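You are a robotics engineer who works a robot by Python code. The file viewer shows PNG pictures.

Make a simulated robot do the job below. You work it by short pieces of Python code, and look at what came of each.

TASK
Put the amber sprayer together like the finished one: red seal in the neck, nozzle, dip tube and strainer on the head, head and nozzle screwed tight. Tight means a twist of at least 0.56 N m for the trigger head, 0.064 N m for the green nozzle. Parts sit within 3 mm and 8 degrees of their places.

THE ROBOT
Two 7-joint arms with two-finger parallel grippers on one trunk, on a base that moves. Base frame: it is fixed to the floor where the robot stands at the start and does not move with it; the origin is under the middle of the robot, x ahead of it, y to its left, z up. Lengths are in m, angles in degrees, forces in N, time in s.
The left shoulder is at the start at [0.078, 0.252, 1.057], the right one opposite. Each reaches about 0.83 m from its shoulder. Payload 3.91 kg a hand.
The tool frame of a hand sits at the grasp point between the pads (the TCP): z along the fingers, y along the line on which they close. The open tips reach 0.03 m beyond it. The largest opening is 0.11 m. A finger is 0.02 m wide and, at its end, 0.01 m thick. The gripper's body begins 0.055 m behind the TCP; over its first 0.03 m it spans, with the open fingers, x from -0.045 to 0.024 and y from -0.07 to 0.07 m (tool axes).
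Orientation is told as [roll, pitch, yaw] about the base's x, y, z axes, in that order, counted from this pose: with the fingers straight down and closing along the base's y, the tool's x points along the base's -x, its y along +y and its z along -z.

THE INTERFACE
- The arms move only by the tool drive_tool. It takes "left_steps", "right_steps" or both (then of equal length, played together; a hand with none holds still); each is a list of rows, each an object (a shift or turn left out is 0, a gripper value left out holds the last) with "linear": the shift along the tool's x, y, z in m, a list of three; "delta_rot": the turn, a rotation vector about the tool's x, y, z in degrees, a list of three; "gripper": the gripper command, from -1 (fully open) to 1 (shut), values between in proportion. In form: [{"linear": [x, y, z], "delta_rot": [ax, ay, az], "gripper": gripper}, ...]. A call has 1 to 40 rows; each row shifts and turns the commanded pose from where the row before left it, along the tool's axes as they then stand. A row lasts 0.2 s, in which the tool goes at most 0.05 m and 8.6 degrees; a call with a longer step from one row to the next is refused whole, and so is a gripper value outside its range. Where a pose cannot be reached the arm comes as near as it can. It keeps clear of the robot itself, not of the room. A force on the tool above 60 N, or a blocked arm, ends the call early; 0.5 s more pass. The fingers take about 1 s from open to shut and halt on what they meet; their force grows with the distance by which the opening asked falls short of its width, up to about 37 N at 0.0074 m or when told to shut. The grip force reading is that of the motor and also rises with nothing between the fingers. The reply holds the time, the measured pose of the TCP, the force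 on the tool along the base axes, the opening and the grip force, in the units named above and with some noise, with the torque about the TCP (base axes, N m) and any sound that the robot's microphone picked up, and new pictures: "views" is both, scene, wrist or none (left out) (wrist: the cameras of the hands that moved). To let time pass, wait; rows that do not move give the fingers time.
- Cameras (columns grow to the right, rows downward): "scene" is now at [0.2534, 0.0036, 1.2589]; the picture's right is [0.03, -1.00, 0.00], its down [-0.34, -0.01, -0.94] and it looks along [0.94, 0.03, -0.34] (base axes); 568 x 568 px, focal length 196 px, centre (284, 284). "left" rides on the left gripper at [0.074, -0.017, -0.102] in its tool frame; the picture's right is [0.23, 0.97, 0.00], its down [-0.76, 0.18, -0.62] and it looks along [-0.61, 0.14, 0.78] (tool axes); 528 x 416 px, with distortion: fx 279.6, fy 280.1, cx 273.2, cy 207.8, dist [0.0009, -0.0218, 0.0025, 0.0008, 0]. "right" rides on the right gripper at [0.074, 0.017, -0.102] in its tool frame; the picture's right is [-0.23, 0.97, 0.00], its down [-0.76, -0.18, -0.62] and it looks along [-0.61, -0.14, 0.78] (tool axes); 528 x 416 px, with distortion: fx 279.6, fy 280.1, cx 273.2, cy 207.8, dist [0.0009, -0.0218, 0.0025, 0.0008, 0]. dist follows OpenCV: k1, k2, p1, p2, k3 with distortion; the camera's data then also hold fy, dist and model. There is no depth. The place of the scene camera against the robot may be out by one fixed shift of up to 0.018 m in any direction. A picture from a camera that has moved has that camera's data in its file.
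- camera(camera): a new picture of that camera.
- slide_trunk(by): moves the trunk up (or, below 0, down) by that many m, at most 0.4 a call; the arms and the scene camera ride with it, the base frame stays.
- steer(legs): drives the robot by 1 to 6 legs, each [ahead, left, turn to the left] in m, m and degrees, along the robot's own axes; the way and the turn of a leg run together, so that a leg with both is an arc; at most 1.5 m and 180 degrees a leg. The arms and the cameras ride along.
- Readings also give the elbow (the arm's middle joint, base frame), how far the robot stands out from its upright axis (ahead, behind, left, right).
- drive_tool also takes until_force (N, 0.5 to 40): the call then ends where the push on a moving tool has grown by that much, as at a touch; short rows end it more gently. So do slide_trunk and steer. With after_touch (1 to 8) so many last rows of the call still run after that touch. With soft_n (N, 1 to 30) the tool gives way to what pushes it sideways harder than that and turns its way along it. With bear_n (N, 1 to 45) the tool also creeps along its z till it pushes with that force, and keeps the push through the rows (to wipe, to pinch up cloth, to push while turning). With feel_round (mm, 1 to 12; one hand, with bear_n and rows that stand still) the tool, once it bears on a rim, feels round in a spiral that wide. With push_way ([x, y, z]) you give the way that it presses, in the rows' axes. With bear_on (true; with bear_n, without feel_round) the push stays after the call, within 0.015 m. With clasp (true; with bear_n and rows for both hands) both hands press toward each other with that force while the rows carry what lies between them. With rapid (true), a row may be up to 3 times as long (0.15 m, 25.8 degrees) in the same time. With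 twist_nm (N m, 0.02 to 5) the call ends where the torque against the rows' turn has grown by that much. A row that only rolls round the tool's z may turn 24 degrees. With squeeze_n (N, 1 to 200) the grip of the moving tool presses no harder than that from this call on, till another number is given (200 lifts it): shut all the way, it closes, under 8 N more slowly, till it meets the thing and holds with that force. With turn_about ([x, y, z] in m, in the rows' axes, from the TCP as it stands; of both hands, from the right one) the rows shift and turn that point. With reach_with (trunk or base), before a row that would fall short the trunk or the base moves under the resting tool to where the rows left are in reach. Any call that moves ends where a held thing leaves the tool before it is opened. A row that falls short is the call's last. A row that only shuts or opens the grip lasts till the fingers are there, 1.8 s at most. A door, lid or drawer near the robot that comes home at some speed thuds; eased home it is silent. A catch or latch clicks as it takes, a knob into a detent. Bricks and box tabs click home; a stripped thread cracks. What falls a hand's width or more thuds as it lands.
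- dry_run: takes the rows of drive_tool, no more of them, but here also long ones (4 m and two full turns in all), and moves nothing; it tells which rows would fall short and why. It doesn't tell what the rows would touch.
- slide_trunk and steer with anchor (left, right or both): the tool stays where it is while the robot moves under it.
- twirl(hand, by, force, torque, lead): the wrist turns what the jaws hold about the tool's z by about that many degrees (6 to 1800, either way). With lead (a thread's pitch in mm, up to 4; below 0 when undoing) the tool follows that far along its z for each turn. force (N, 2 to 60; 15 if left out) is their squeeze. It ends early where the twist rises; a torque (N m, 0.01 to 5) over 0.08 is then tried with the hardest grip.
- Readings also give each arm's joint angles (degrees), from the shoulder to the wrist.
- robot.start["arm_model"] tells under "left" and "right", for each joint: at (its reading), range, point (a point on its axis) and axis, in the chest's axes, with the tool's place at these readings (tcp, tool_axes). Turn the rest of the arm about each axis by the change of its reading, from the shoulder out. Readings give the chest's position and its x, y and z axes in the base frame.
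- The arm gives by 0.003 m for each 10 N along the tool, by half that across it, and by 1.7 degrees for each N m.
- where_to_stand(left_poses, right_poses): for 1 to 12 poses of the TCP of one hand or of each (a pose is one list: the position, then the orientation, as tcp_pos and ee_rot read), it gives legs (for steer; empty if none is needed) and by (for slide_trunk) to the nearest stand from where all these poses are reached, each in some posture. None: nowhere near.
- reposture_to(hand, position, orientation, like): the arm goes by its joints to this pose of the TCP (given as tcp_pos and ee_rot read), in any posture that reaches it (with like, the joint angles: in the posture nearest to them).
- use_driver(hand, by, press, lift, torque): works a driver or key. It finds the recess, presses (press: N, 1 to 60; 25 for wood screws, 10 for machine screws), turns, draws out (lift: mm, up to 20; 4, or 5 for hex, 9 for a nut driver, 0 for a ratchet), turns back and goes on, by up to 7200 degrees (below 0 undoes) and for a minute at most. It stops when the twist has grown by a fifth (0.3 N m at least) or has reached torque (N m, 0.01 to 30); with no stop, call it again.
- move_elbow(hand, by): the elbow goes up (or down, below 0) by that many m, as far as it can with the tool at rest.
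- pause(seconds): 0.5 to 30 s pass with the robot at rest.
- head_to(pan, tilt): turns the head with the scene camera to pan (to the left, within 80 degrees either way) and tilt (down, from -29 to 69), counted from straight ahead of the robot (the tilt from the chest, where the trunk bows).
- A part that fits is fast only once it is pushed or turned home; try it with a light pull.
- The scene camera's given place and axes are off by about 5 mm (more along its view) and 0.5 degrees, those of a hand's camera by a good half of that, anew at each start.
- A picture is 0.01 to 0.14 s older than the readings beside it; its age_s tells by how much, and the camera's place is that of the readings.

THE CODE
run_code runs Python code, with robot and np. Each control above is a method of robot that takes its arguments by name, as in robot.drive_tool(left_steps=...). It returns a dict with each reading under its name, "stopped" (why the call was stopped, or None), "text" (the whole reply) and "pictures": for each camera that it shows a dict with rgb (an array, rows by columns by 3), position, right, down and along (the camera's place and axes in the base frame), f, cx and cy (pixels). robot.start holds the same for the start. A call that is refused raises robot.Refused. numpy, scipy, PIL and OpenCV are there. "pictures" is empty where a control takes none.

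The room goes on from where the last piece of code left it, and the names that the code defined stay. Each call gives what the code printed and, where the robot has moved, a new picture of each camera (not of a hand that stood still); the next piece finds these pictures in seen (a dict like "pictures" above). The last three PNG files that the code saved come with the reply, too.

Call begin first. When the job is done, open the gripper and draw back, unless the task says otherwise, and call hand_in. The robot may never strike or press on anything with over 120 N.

Request:
begin()

```text
The code runs in /workdir/runs/start0.
t: 0.0
left_tcp_pos: [0.3726, 0.2882, 1.23]
left_ee_rot: [0.0, 0.0, -0.2]
left_force: [-0.1, 0.0, 0.7]
left_moment: [0.02, 0.02, 0.02]
left_grip_width: 0.11
left_finger_force: 0.1
left_joint angles: [23.4, 137.8, 46.5, 97.1, 143.4, -106.1, 40.0]
left_elbow: [0.1397, 0.4588, 1.3143]
right_tcp_pos: [0.3626, -0.0458, 1.2261]
right_ee_rot: [0.1, 0.0, -0.1]
right_force: [0.1, 0.5, 0.0]
right_moment: [0.0, 0.0, 0.01]
right_grip_width: 0.1103
right_finger_force: 0.1
right_joint angles: [160.7, 15.7, -71.6, 88.1, -50.0, 115.2, -91.9]
right_elbow: [0.3329, -0.3161, 1.2695]
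trunk travel left (down, up): [-0.32, 0.194]
robot x, y, heading: [0.0005, -0.0002, -0.3]
stands out: [0.424, 0.312, 0.541, 0.386]
chest position: [0.0625, -0.0004, 1.0696]
chest axes: [[0.843, 0.0, -0.5379], [0.0, 1.0, 0.0], [0.5379, 0.0, 0.843]]
head pan, tilt: [1.8, 20.1]
at 0 s; pictures: scene, right, left
```

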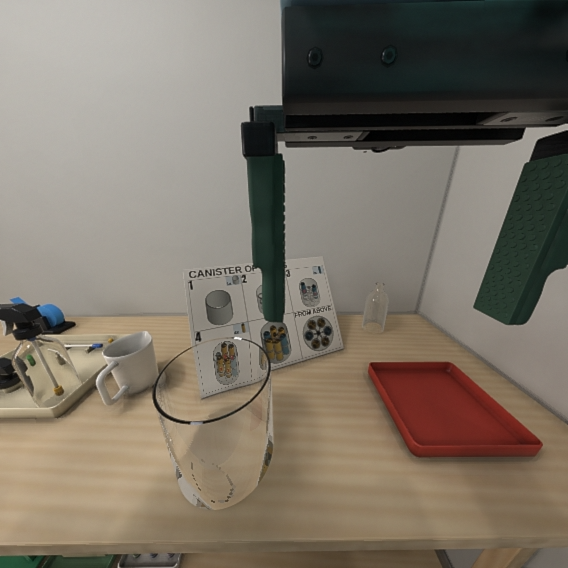

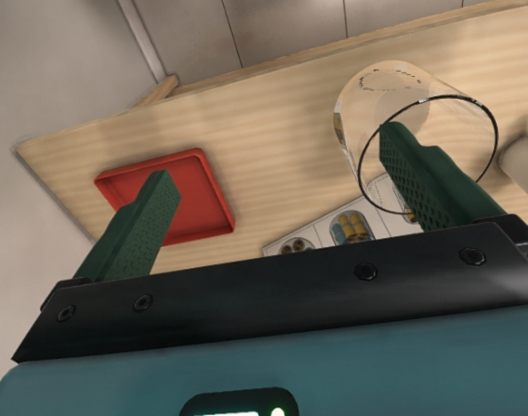

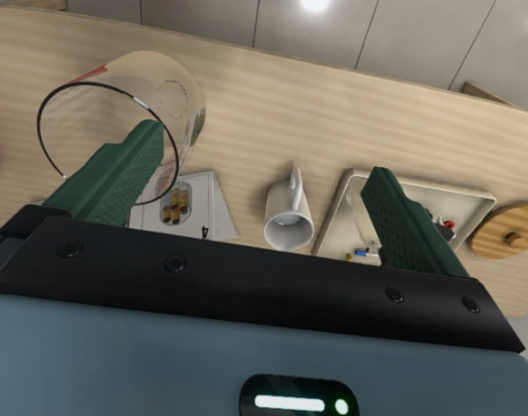

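```python
from PIL import Image
import json
def save(img,name,scale=1):
    im=Image.fromarray(np.asarray(img).astype(np.uint8))
    if scale!=1: im=im.resize((int(im.width*scale),int(im.height*scale)),Image.LANCZOS)
    im.save(name)
print(robot.start.keys())
print(robot.start['arm_model'])
r=robot.head_to(pan=50,tilt=25)
print(r['text'])
save(r['pictures']['scene']['rgb'],'a.png',2)
print({k:v for k,v in r['pictures']['scene'].items() if k!='rgb'})
```

```text
dict_keys(['stopped', 'text', 't', 'left_tcp_pos', 'left_ee_rot', 'left_force', 'left_moment', 'left_grip_width', 'left_finger_force', 'left_joint angles', 'left_elbow', 'right_tcp_pos', 'right_ee_rot', 'right_force', 'right_moment', 'right_grip_width', 'right_finger_force', 'right_joint angles', 'right_elbow', 'trunk travel left (down, up)', 'robot x, y, heading', 'stands out', 'chest position', 'chest axes', 'head pan, tilt', 'pictures', 'arm_model'])
{'left': {'at': [23.37, 137.79, 46.51, 97.12, 143.44, -106.11, 39.97], 'range': [[-66.0, 170.0], [-23.0, 147.0], [-147.0, 147.0], [2.0, 144.0], [-164.0, 164.0], [-115.0, 115.0], [-172.0, 172.0]], 'point': [[0.02, 0.182, 0.0], [0.02, 0.252, 0.0], [-0.0093, 0.3191, 0.0679], [-0.0646, 0.4595, 0.2479], [-0.0254, 0.4169, 0.3328], [0.0731, 0.288, 0.4645], [0.1027, 0.288, 0.4182]], 'axis': [[0.0, -1.0, 0.0], [0.918, 0.0, 0.3966], [0.2938, -0.6718, -0.68], [0.8494, 0.5098, -0.1367], [-0.4715, 0.6166, -0.6305], [-0.541, -0.7668, -0.3454], [-0.5382, 0.0002, 0.8428]], 'slides': [False, False, False, False, False, False, False], 'tcp': [0.1754, 0.288, 0.3044], 'tool_axes': [[-0.8428, -0.0007, -0.5382], [-0.0005, 1.0, -0.0005], [0.5382, -0.0002, -0.8428]]}, 'right': {'at': [160.73, 15.68, -71.63, 88.07, -50.01, 115.16, -91.93], 'range': [[-66.0, 170.0], [-23.0, 147.0], [-147.0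, 147.0], [2.0, 144.0], [-164.0, 164.0], [-115.0, 115.0], [-172.0, 172.0]], 'point': [[0.02, -0.182, 0.0], [0.02, -0.252, 0.0], [0.0517, -0.279, 0.0907], [0.1193, -0.3145, 0.3129], [0.1092, -0.2347, 0.3768], [0.067, -0.0458, 0.4555], [0.0966, -0.0458, 0.4091]], 'axis': [[0.0, -1.0, 0.0], [0.944, 0.0, -0.3299], [0.3177, -0.2703, 0.9089], [-0.924, -0.3034, 0.2327], [-0.202, 0.9041, 0.3766], [-0.8425, 0.0356, -0.5375], [0.5379, 0.0011, -0.843]], 'slides': [False, False, False, False, False, False, False], 'tcp': [0.1692, -0.0456, 0.2953], 'tool_axes': [[-0.843, 0.0019, -0.5379], [0.001, 1.0, 0.0019], [0.5379, 0.0011, -0.843]]}}
t: 1.0
left_tcp_pos: [0.3726, 0.2882, 1.23]
left_ee_rot: [0.0, 0.0, -0.2]
left_force: [0.2, -0.8, 0.1]
left_moment: [-0.02, 0.02, -0.03]
left_grip_width: 0.11
left_finger_force: 0.0
left_joint angles: [23.4, 137.8, 46.5, 97.1, 143.4, -106.1, 40.0]
left_elbow: [0.1397, 0.4588, 1.3143]
right_tcp_pos: [0.3626, -0.0458, 1.2261]
right_ee_rot: [0.1, 0.0, -0.1]
right_force: [0.4, 0.4, 0.4]
right_moment: [0.0, 0.03, 0.01]
right_grip_width: 0.1103
right_finger_force: 0.0
right_joint angles: [160.7, 15.7, -71.6, 88.1, -50.0, 115.2, -91.9]
right_elbow: [0.3329, -0.3161, 1.2695]
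trunk travel left (down, up): [-0.32, 0.194]
robot x, y, heading: [0.0005, -0.0002, -0.3]
stands out: [0.424, 0.312, 0.541, 0.386]
chest position: [0.0625, -0.0004, 1.0696]
chest axes: [[0.843, 0.0, -0.5379], [0.0, 1.0, 0.0], [0.5379, 0.0, 0.843]]
head pan, tilt: [3.5, 20.3]
cut short: leg 1
{'position': array([0.2532, 0.0069, 1.2585]), 'right': array([ 0.0616, -0.9981,  0.    ]), 'down': array([-0.3455, -0.0213, -0.9382]), 'along': array([ 0.9364,  0.0578, -0.3462]), 'f': 195.5, 'cx': 284.0, 'cy': 284.0, 'age_s': 0.035}
at 1 s; pictures: scene, a.png
```

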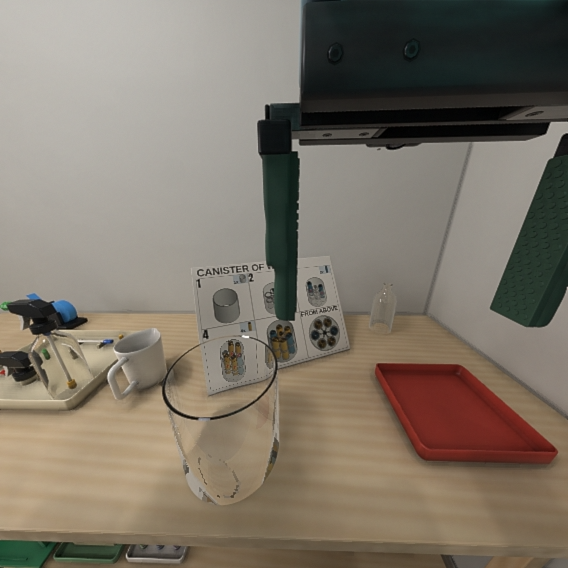

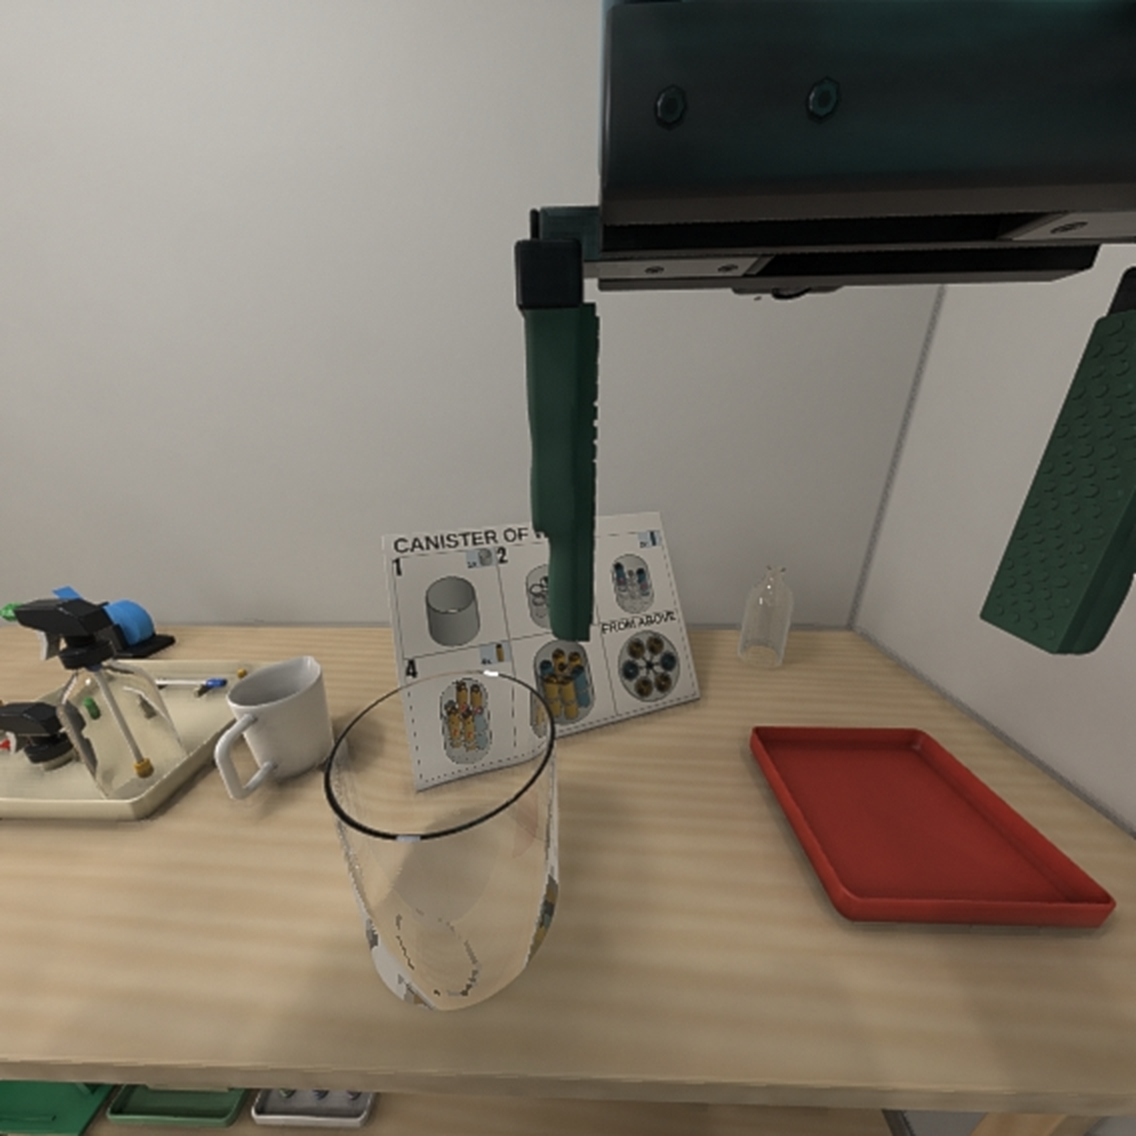

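```python
from scipy.spatial.transform import Rotation as Rot
import cv2
R0=np.diag([-1.,1,-1])
def rpy2R(e): return Rot.from_euler('xyz',e,degrees=True).as_matrix()@R0
def R2rpy(R): return Rot.from_matrix(R@R0.T).as_euler('xyz',degrees=True)
S={'last':r}
def upd(r):
    S['last']=r; return r
def pose(h):
    r=S['last']; return np.array(r[h+'_tcp_pos'],float),rpy2R(r[h+'_ee_rot'])
def brief(r,hs=('left','right')):
    print('t',r['t'],'stopped:',r['stopped'])
    for h in hs:
        print(' ',h,r[h+'_tcp_pos'],r[h+'_ee_rot'],'F',r[h+'_force'],'M',r[h+'_moment'],'w',r[h+'_grip_width'],'ff',r[h+'_finger_force'],'q',r[h+'_joint angles'])
    known=('t:','left_','right_','trunk travel','robot x','stands out','chest ','head pan')
    for l in r['text'].split('\n'):
        if not l.startswith(known): print('  >>',l)
def rows_between(p0,Ra,p1,Rb,step=0.03,rstep=6.0,n=None,grip=None):
    dv=Rot.from_matrix(Ra.T@Rb).as_rotvec()
    if n is None:
        n=int(max(1,np.ceil(np.linalg.norm(p1-p0)/step),np.ceil(np.degrees(np.linalg.norm(dv))/rstep)))
    rows=[];R=Ra.copy()
    for i in range(n):
        row={'linear':(R.T@((p1-p0)/n)).tolist(),'delta_rot':np.degrees(dv/n).tolist()}
        if grip is not None: row['gripper']=grip
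        rows.append(row); R=R@Rot.from_rotvec(dv/n).as_matrix()
    return rows
def goto(h,p=None,R=None,step=0.03,rstep=6.0,grip=None,quiet=False,n=None,**kw):
    p0,Ra=pose(h)
    p1=p0 if p is None else np.array(p,float)
    if R is None: Rb=Ra
    else:
        R=np.array(R,float); Rb=rpy2R(R) if R.shape==(3,) else R
    rows=rows_between(p0,Ra,p1,Rb,step,rstep,n,grip)
    for i in range(0,len(rows),40):
        r=upd(robot.drive_tool(**{h+'_steps':rows[i:i+40]},**kw))
        if r['stopped']: break
    if not quiet: brief(r,(h,))
    return r
def dry(h,p,R):
    p0,Ra=pose(h); R=np.array(R,float); Rb=rpy2R(R) if R.shape==(3,) else R
    rows=rows_between(p0,Ra,np.array(p,float),Rb,0.05,8.0)
    r=robot.dry_run(**{h+'_steps':rows}); return r['text']
goto('right',[0.36,-0.27,1.2],[0,0,0])
r=upd(robot.head_to(pan=50,tilt=25)); brief(r); print(r['head pan, tilt'])
save(r['pictures']['scene']['rgb'],'a.png',2)
```

```text
t 1.7 stopped: None
  right [0.3619, -0.0698, 1.2246] [0.2, 0.0, -0.1] F [0.2, 0.8, 0.2] M [0.01, 0.01, -0.02] w 0.1103 ff 0.0 q [160.7, 19.9, -72.0, 91.4, -49.2, 115.2, -92.8]
  >> right hand out of reach, approached as far as the arm can: row 1 (row 1: the arm would meet the robot's body; short by 0.003 m and 0.0 degrees)
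  >> right joints allow a turn about the tool's z of: [270.0, 0.0]
t 2.7 stopped: None
  left [0.3726, 0.2882, 1.23] [0.0, 0.0, -0.2] F [0.1, -0.6, -0.3] M [0.03, 0.04, 0.0] w 0.11 ff 0.1 q [23.4, 137.8, 46.5, 97.1, 143.4, -106.1, 40.0]
  right [0.3613, -0.0696, 1.2222] [0.1, 0.0, -0.1] F [0.4, -0.5, 1.2] M [0.03, 0.0, 0.01] w 0.1103 ff 0.0 q [160.7, 19.8, -72.0, 91.3, -49.1, 115.3, -92.8]
  >> cut short: leg 1
[3.5, 20.3]
at 3 s; pictures: scene, right, a.png
```

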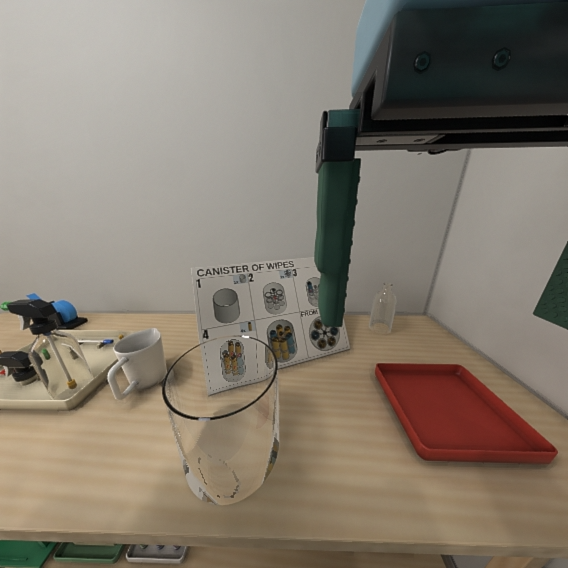

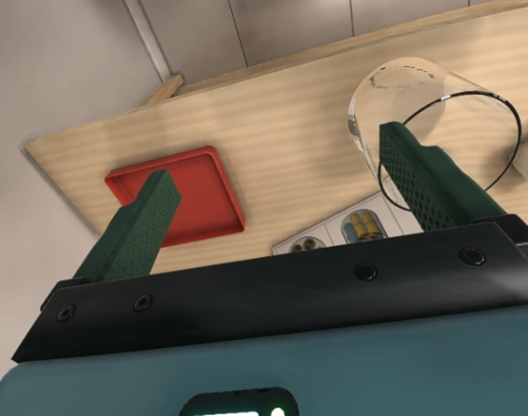

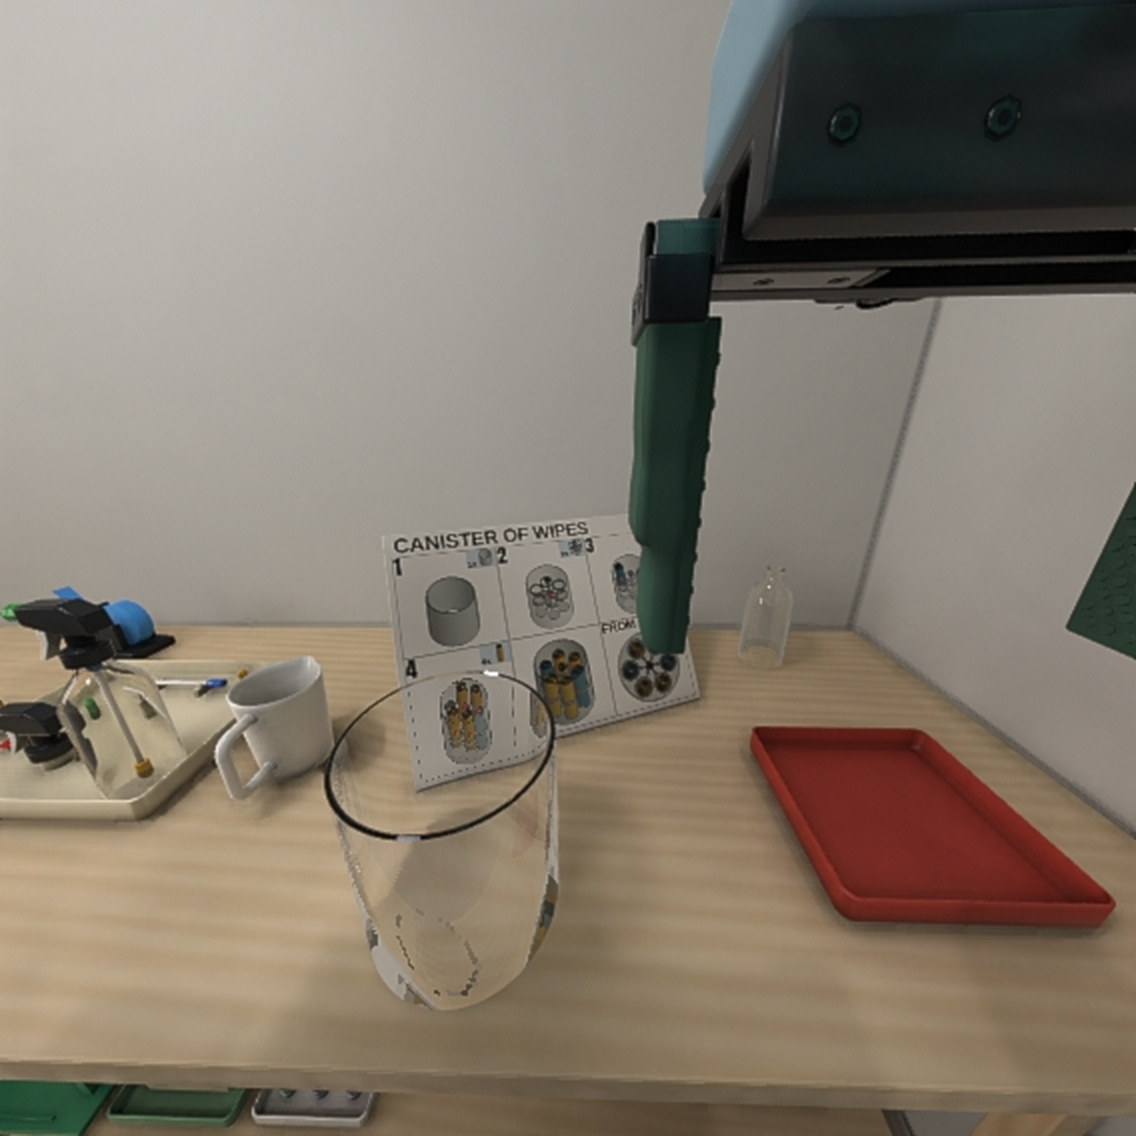

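```python
for p in ([0.42,-0.08,1.222],[0.44,-0.25,1.222],[0.40,-0.27,1.2]):
    print(p,dry('right',p,[0,0,0]))
```

```text
[0.42, -0.08, 1.222] every row is in reach
[0.44, -0.25, 1.222] right hand would fall short: row 4 (row 4: joint 1, 6 at its end (1 is at the shoulder); short by 0.047 m and 0.0 degrees; another posture of the arm reaches the last pose; with reach_with the robot looks for a place from which the rows are in reach)
[0.4, -0.27, 1.2] right hand would fall short: row 5 (row 5: joint 1, 6 at its end (1 is at the shoulder); short by 0.033 m and 0.0 degrees; another posture of the arm reaches the last pose; with reach_with the robot looks for a place from which the rows are in reach)
at 3 s; pictures: scene
```

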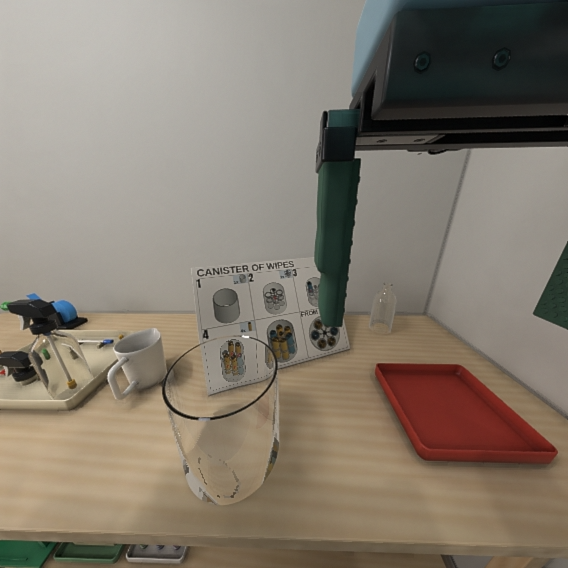

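```python
goto('right',[0.43,-0.10,1.21],[0,0,0])
print(dry('right',[0.43,-0.2,1.18],[0,0,0]))
r=upd(robot.head_to(pan=50,tilt=25)); brief(r); print(r['head pan, tilt'])
save(r['pictures']['scene']['rgb'],'a.png',2)
```

```text
t 3.7 stopped: None
  right [0.4305, -0.1013, 1.2092] [0.1, 0.1, -0.1] F [-0.1, 0.3, 0.0] M [0.0, 0.03, -0.01] w 0.1103 ff 0.0 q [159.1, 22.6, -78.7, 84.3, -55.5, 115.7, -106.5]
  >> right joints allow a turn about the tool's z of: [280.0, -60.0]
every row is in reach
t 5.2 stopped: None
  left [0.3726, 0.2882, 1.23] [0.0, 0.0, -0.2] F [-0.5, -0.9, -0.4] M [0.02, -0.01, 0.0] w 0.11 ff 0.0 q [23.4, 137.8, 46.5, 97.1, 143.5, -106.2, 40.0]
  right [0.4302, -0.1014, 1.2093] [0.1, 0.0, -0.1] F [0.7, -0.1, 0.7] M [0.02, 0.02, 0.02] w 0.1103 ff 0.2 q [159.1, 22.6, -78.7, 84.5, -55.5, 115.6, -106.4]
[49.9, 24.9]
at 5 s; pictures: scene, right, a.png
```

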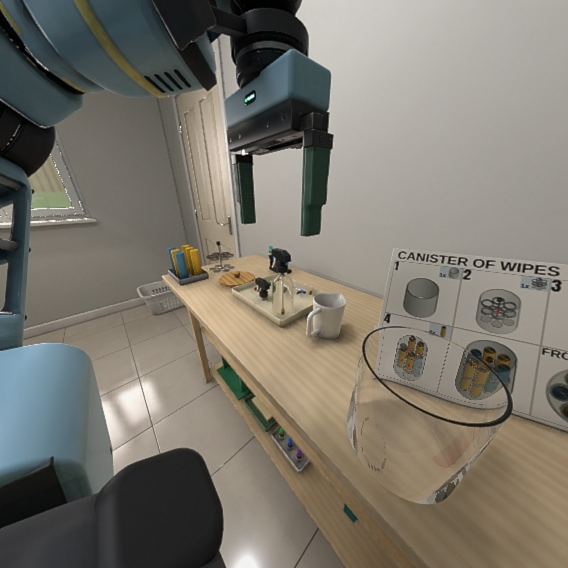

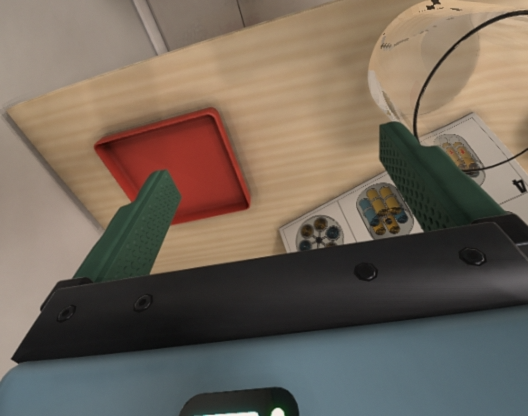

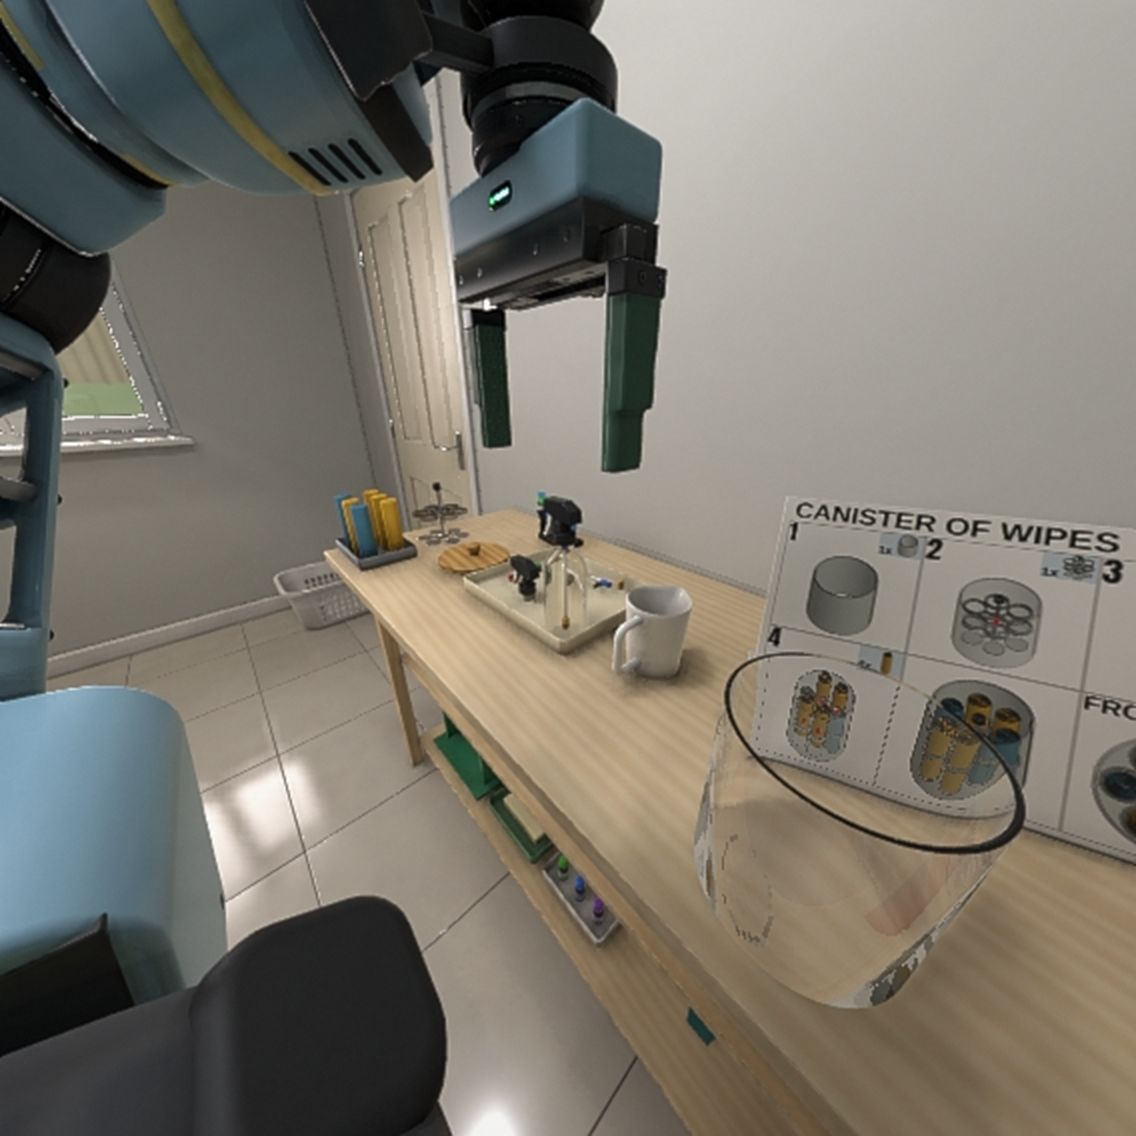

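```python
def ray(pic,u,v):
    if 'dist' in pic and pic['dist'] is not None:
        K=np.array([[pic['f'],0,pic['cx']],[0,pic.get('fy',pic['f']),pic['cy']],[0,0,1]])
        x,y=cv2.undistortPoints(np.array([[[u,v]]],float),K,np.array(pic['dist'],float))[0,0]
    else: x,y=(u-pic['cx'])/pic['f'],(v-pic['cy'])/pic['f']
    d=np.array(pic['along'])+x*np.array(pic['right'])+y*np.array(pic['down'])
    return np.array(pic['position'],float),d/np.linalg.norm(d)
def onz(pic,u,v,z):
    o,d=ray(pic,u,v); return o+d*(z-o[2])/d[2]
def tri(*obs):
    A=np.zeros((3,3));b=np.zeros(3);rs=[ray(*o) for o in obs]
    for o,d in rs:
        P=np.eye(3)-np.outer(d,d);A+=P;b+=P@o
    p=np.linalg.solve(A,b)
    return p,[float(np.linalg.norm(np.cross(p-o,d))) for o,d in rs]
def proj(pic,p):
    q=np.array(p,float)-np.array(pic['position']); c=np.array([q@pic['right'],q@pic['down'],q@pic['along']])
    if 'dist' in pic and pic['dist'] is not None:
        K=np.array([[pic['f'],0,pic['cx']],[0,pic.get('fy',pic['f']),pic['cy']],[0,0,1]])
        return cv2.projectPoints(c[None],np.zeros(3),np.zeros(3),K,np.array(pic['dist'],float))[0][0,0]
    return np.array([pic['cx']+pic['f']*c[0]/c[2],pic['cy']+pic['f']*c[1]/c[2]])
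def crop(pic,box,name,scale=4):
    im=Image.fromarray(np.asarray(pic['rgb']).astype(np.uint8)).crop(box)
    im=im.resize((int(im.width*scale),int(im.height*scale)),Image.BICUBIC); im.save(name)
np.set_printoptions(precision=4,suppress=True)
P0=robot.start['pictures']
print({k:v for k,v in P0['left'].items() if k!='rgb'})
# red tray near right corner, and table's front right corner
print(tri((P0['scene'],543,447),(P0['right'],94,181)))
print(tri((P0['scene'],413,448),(P0['right'],201,149)))
print(tri((P0['scene'],55,410),(P0['left'],347,170)))
sc50=r['pictures']['scene']
r=upd(robot.head_to(pan=78,tilt=35)); print(r['head pan, tilt'],r['stopped']); save(r['pictures']['scene']['rgb'],'a.png',1.5)
r=upd(robot.head_to(pan=25,tilt=60)); print(r['head pan, tilt'],r['stopped']); save(r['pictures']['scene']['rgb'],'b.png',1.5)
```

```text
{'position': array([0.2989, 0.2717, 1.3328]), 'right': array([-0.2281,  0.9737, -0.    ]), 'down': array([0.7612, 0.1782, 0.6235]), 'along': array([ 0.607 ,  0.1422, -0.7818]), 'f': 279.6, 'cx': 273.2, 'cy': 207.8, 'fy': 280.1, 'dist': array([ 0.0009, -0.0218,  0.0025,  0.0008,  0.    ]), 'model': 'radial', 'age_s': 0.027}
(array([ 0.4907, -0.4301,  0.8816]), [0.005192715029980737, 0.005192715029980584])
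(array([ 0.4715, -0.1992,  0.896 ]), [0.0031272803674857203, 0.0031272803674856475])
(array([0.5183, 0.461 , 0.8963]), [0.003979543059386231, 0.00397954305938621])
[77.9, 35.1] None
[28.5, 58.3] None
at 8 s; pictures: scene, a.png, b.png
```

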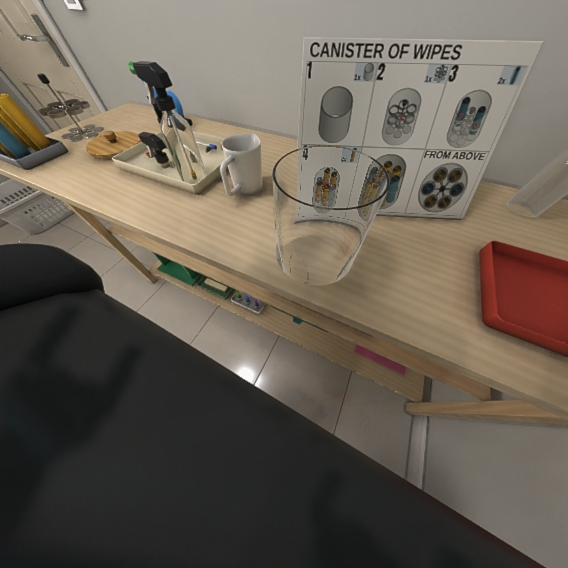

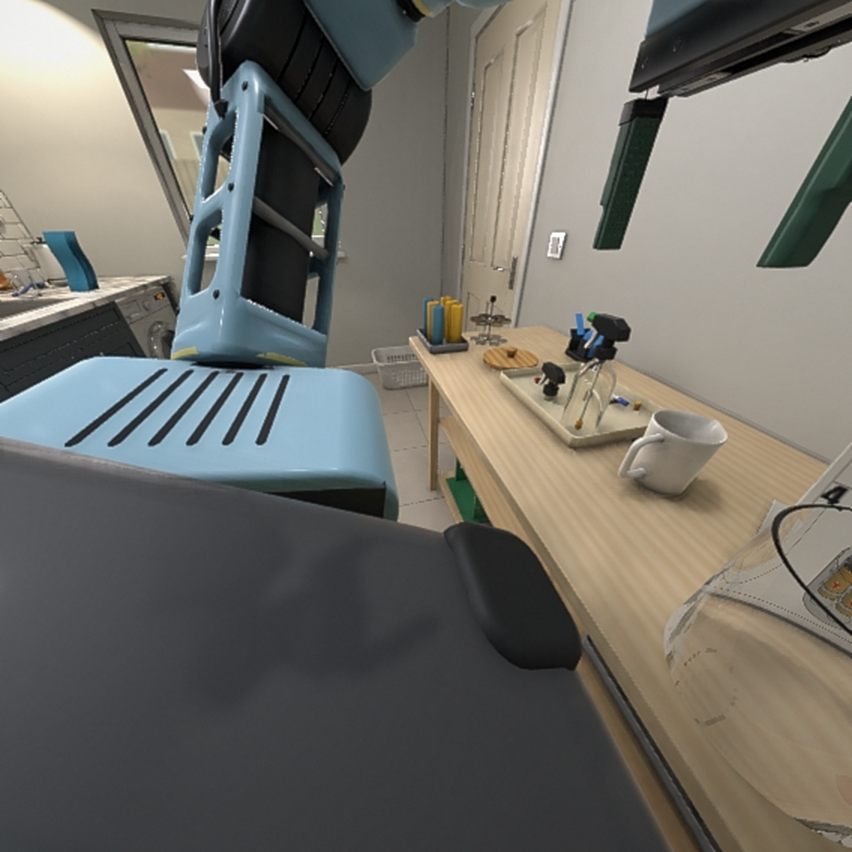

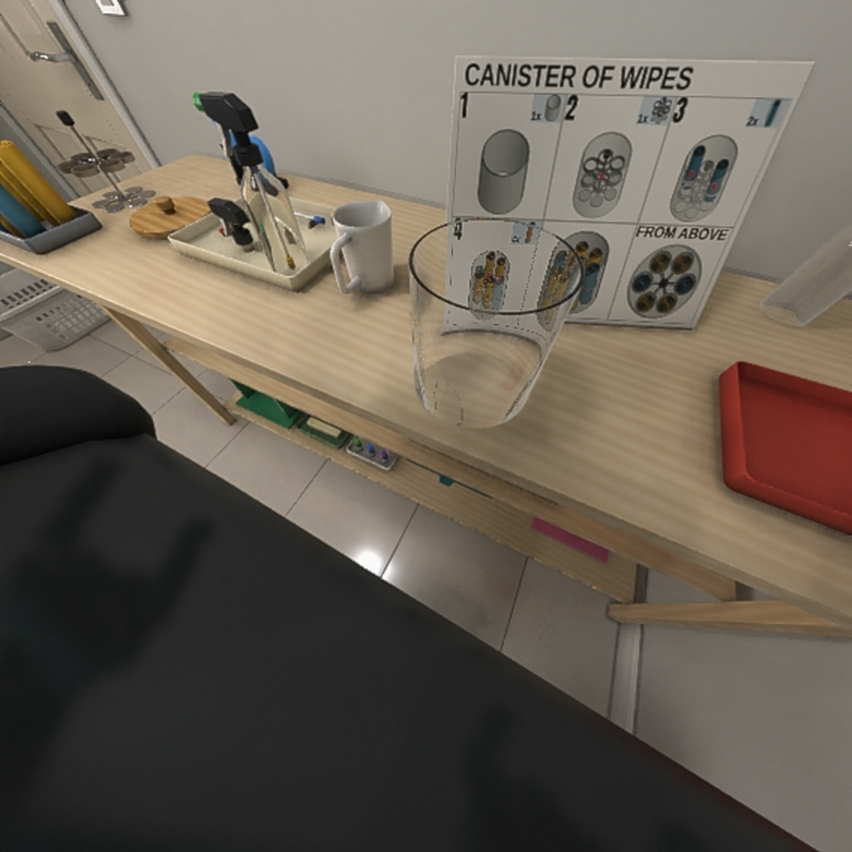

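```python
r=upd(robot.head_to(pan=0,tilt=35))
r=upd(robot.steer(legs=[[-0.08,0,0],[0,0.6,0]])); brief(r); print(r['robot x, y, heading'],r['head pan, tilt'])
save(r['pictures']['scene']['rgb'],'a.png',2)
```

```text
t 15.4 stopped: None
  left [0.2932, 0.8895, 1.2301] [-0.1, 0.0, -0.3] F [0.2, -0.5, 0.6] M [0.01, -0.01, -0.01] w 0.11 ff 0.1 q [23.4, 137.8, 46.5, 97.1, 143.5, -106.2, 40.0]
  right [0.3502, 0.5005, 1.2093] [0.0, 0.0, -0.2] F [-0.1, -0.3, 0.9] M [-0.01, 0.02, -0.02] w 0.1103 ff 0.1 q [159.1, 22.6, -78.7, 84.5, -55.5, 115.7, -106.4]
[-0.0781, 0.5993, -0.2] [28.5, 58.3]
at 15 s; pictures: scene, right, left, a.png
```

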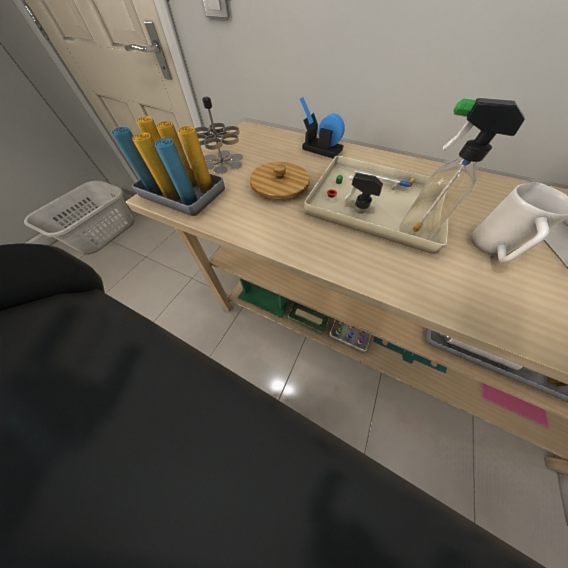

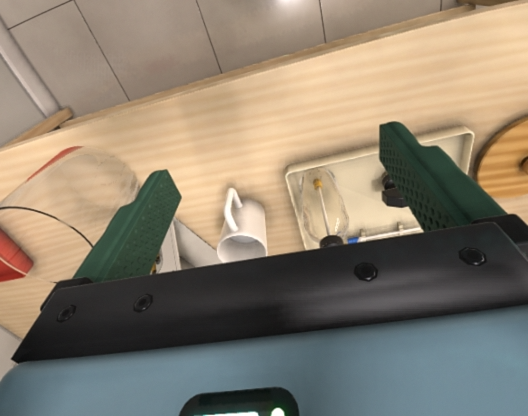

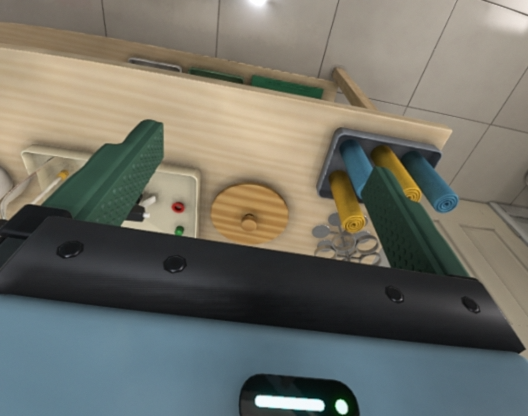

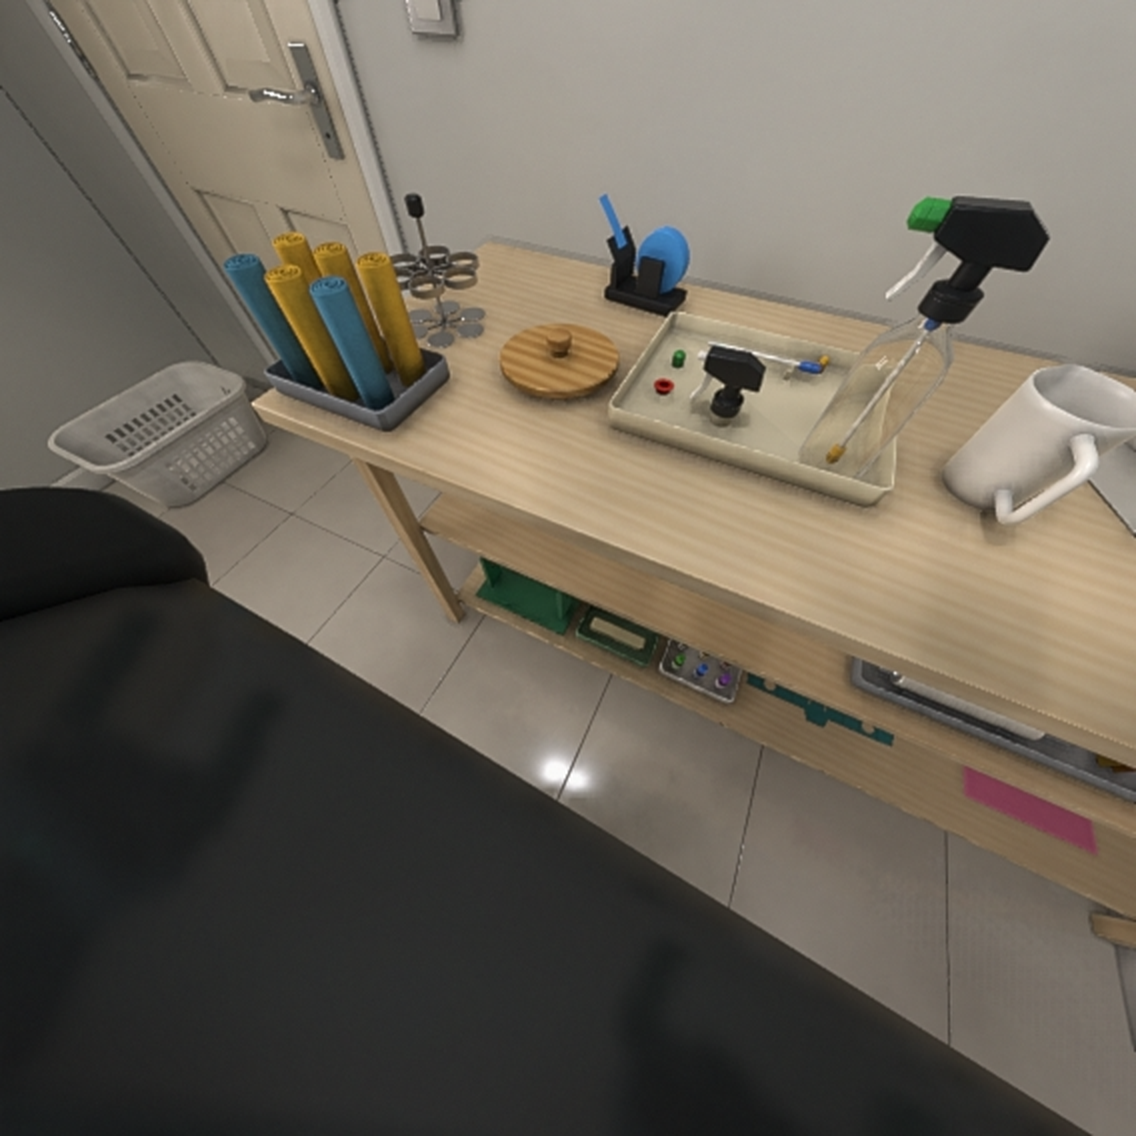

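```python
scA=r['pictures']['scene']; LA=seen['left']; RA=seen['right']
r=upd(robot.head_to(pan=28,tilt=30)); brief(r,()); print(r['head pan, tilt'])
r=upd(robot.head_to(pan=0,tilt=30)); brief(r,()); print(r['head pan, tilt'])
save(r['pictures']['scene']['rgb'],'a.png',2)
```

```text
t 16.4 stopped: None
  >> cut short: leg 1
[28.5, 58.3]
t 17.4 stopped: None
  >> cut short: leg 1
[28.5, 58.3]
at 17 s; pictures: scene, a.png
```

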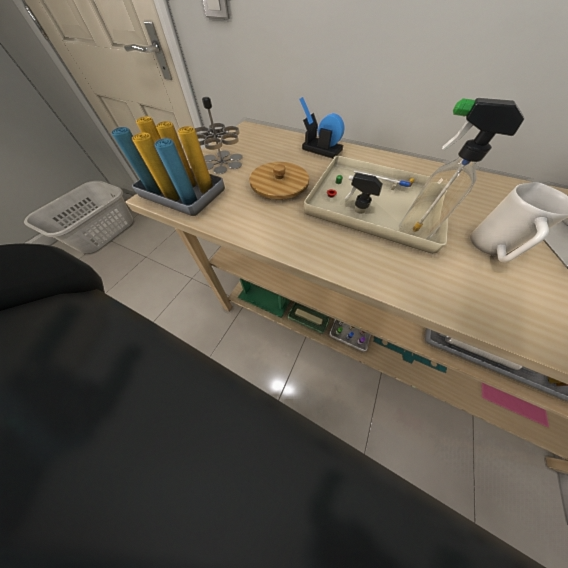

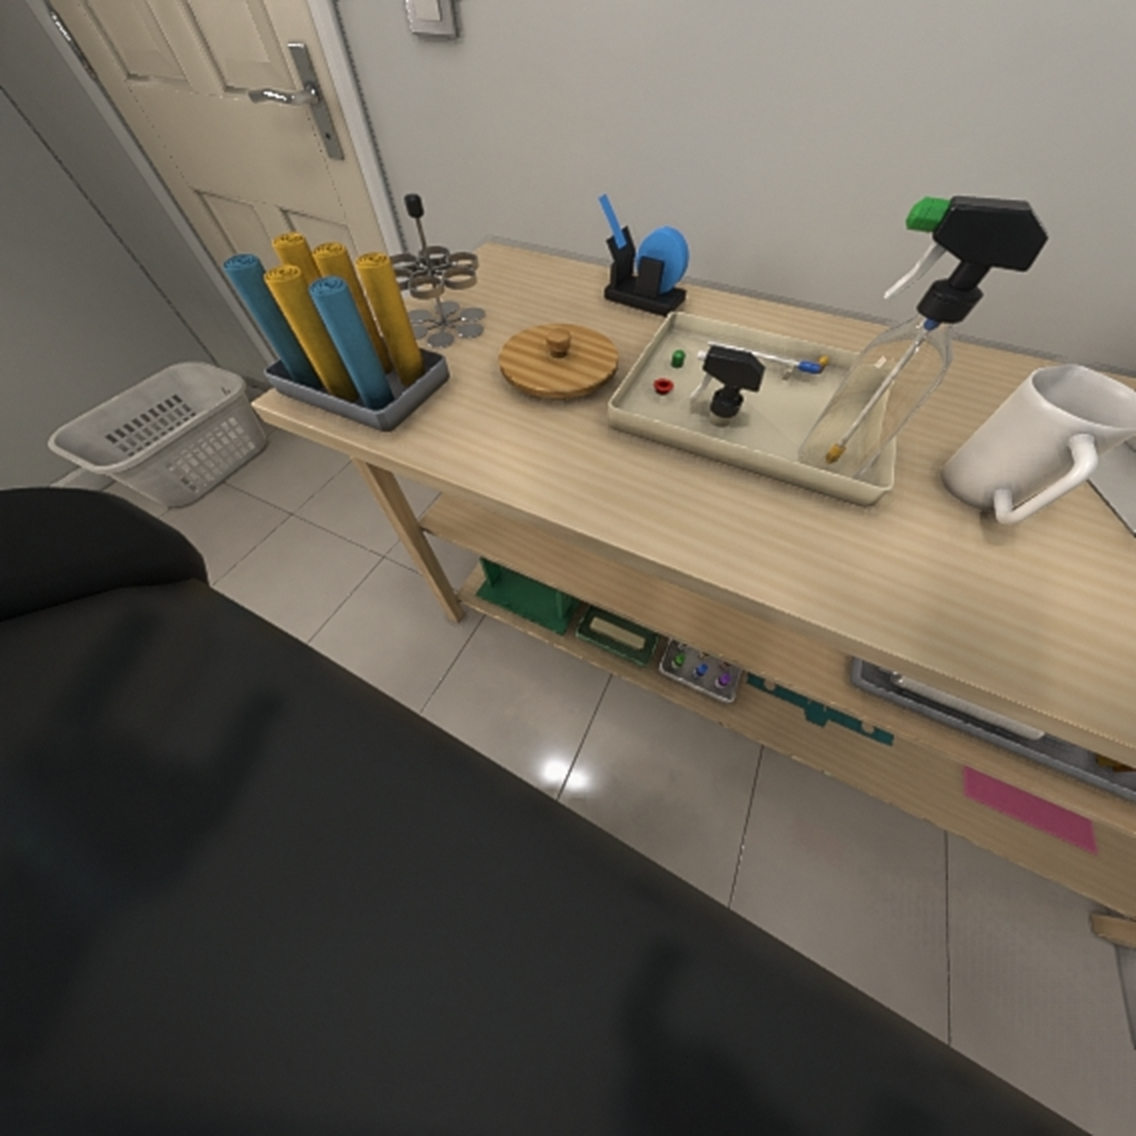

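```python
p,R=pose('right')
for d in ([0,-0.1,-0.03],[0,-0.15,-0.05],[-0.03,-0.2,-0.08]): print(d,dry('right',p+d,R))
goto('right',p+[0,-0.1,-0.03])
r=upd(robot.head_to(pan=0,tilt=30)); brief(r,()); print(r['head pan, tilt'])
```

```text
[0, -0.1, -0.03] every row is in reach
[0, -0.15, -0.05] every row is in reach
[-0.03, -0.2, -0.08] every row is in reach
t 18.6 stopped: None
  right [0.3497, 0.4002, 1.1788] [0.1, 0.0, -0.2] F [0.1, -0.3, 0.3] M [0.01, 0.01, 0.0] w 0.1103 ff 0.0 q [157.9, 39.0, -81.4, 95.8, -56.5, 115.6, -113.1]
  >> right joints allow a turn about the tool's z of: [290.0, -50.0]
t 19.9 stopped: None
[0.1, 30.1]
at 20 s; pictures: scene, right
```

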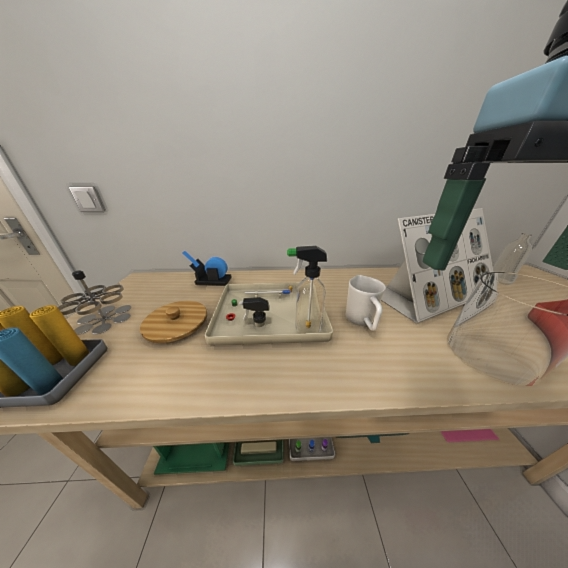

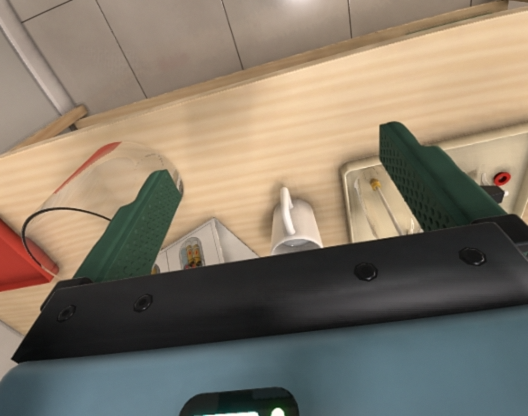

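```python
scB=r['pictures']['scene']
r=upd(robot.head_to(pan=78,tilt=15)); brief(r,()); print(r['head pan, tilt']); save(r['pictures']['scene']['rgb'],'a.png',1.5)
r=upd(robot.head_to(pan=0,tilt=20))
r=upd(robot.steer(legs=[[-0.2,0,0]])); brief(r,()); print(r['robot x, y, heading'],r['stands out'])
save(r['pictures']['scene']['rgb'],'b.png',2)
```

```text
t 21.9 stopped: None
[77.8, 15.0]
t 25.7 stopped: None
[-0.2845, 0.6009, -0.1] [0.478, 0.313, 0.541, 0.51]
at 26 s; pictures: scene, right, left, a.png, b.png
```

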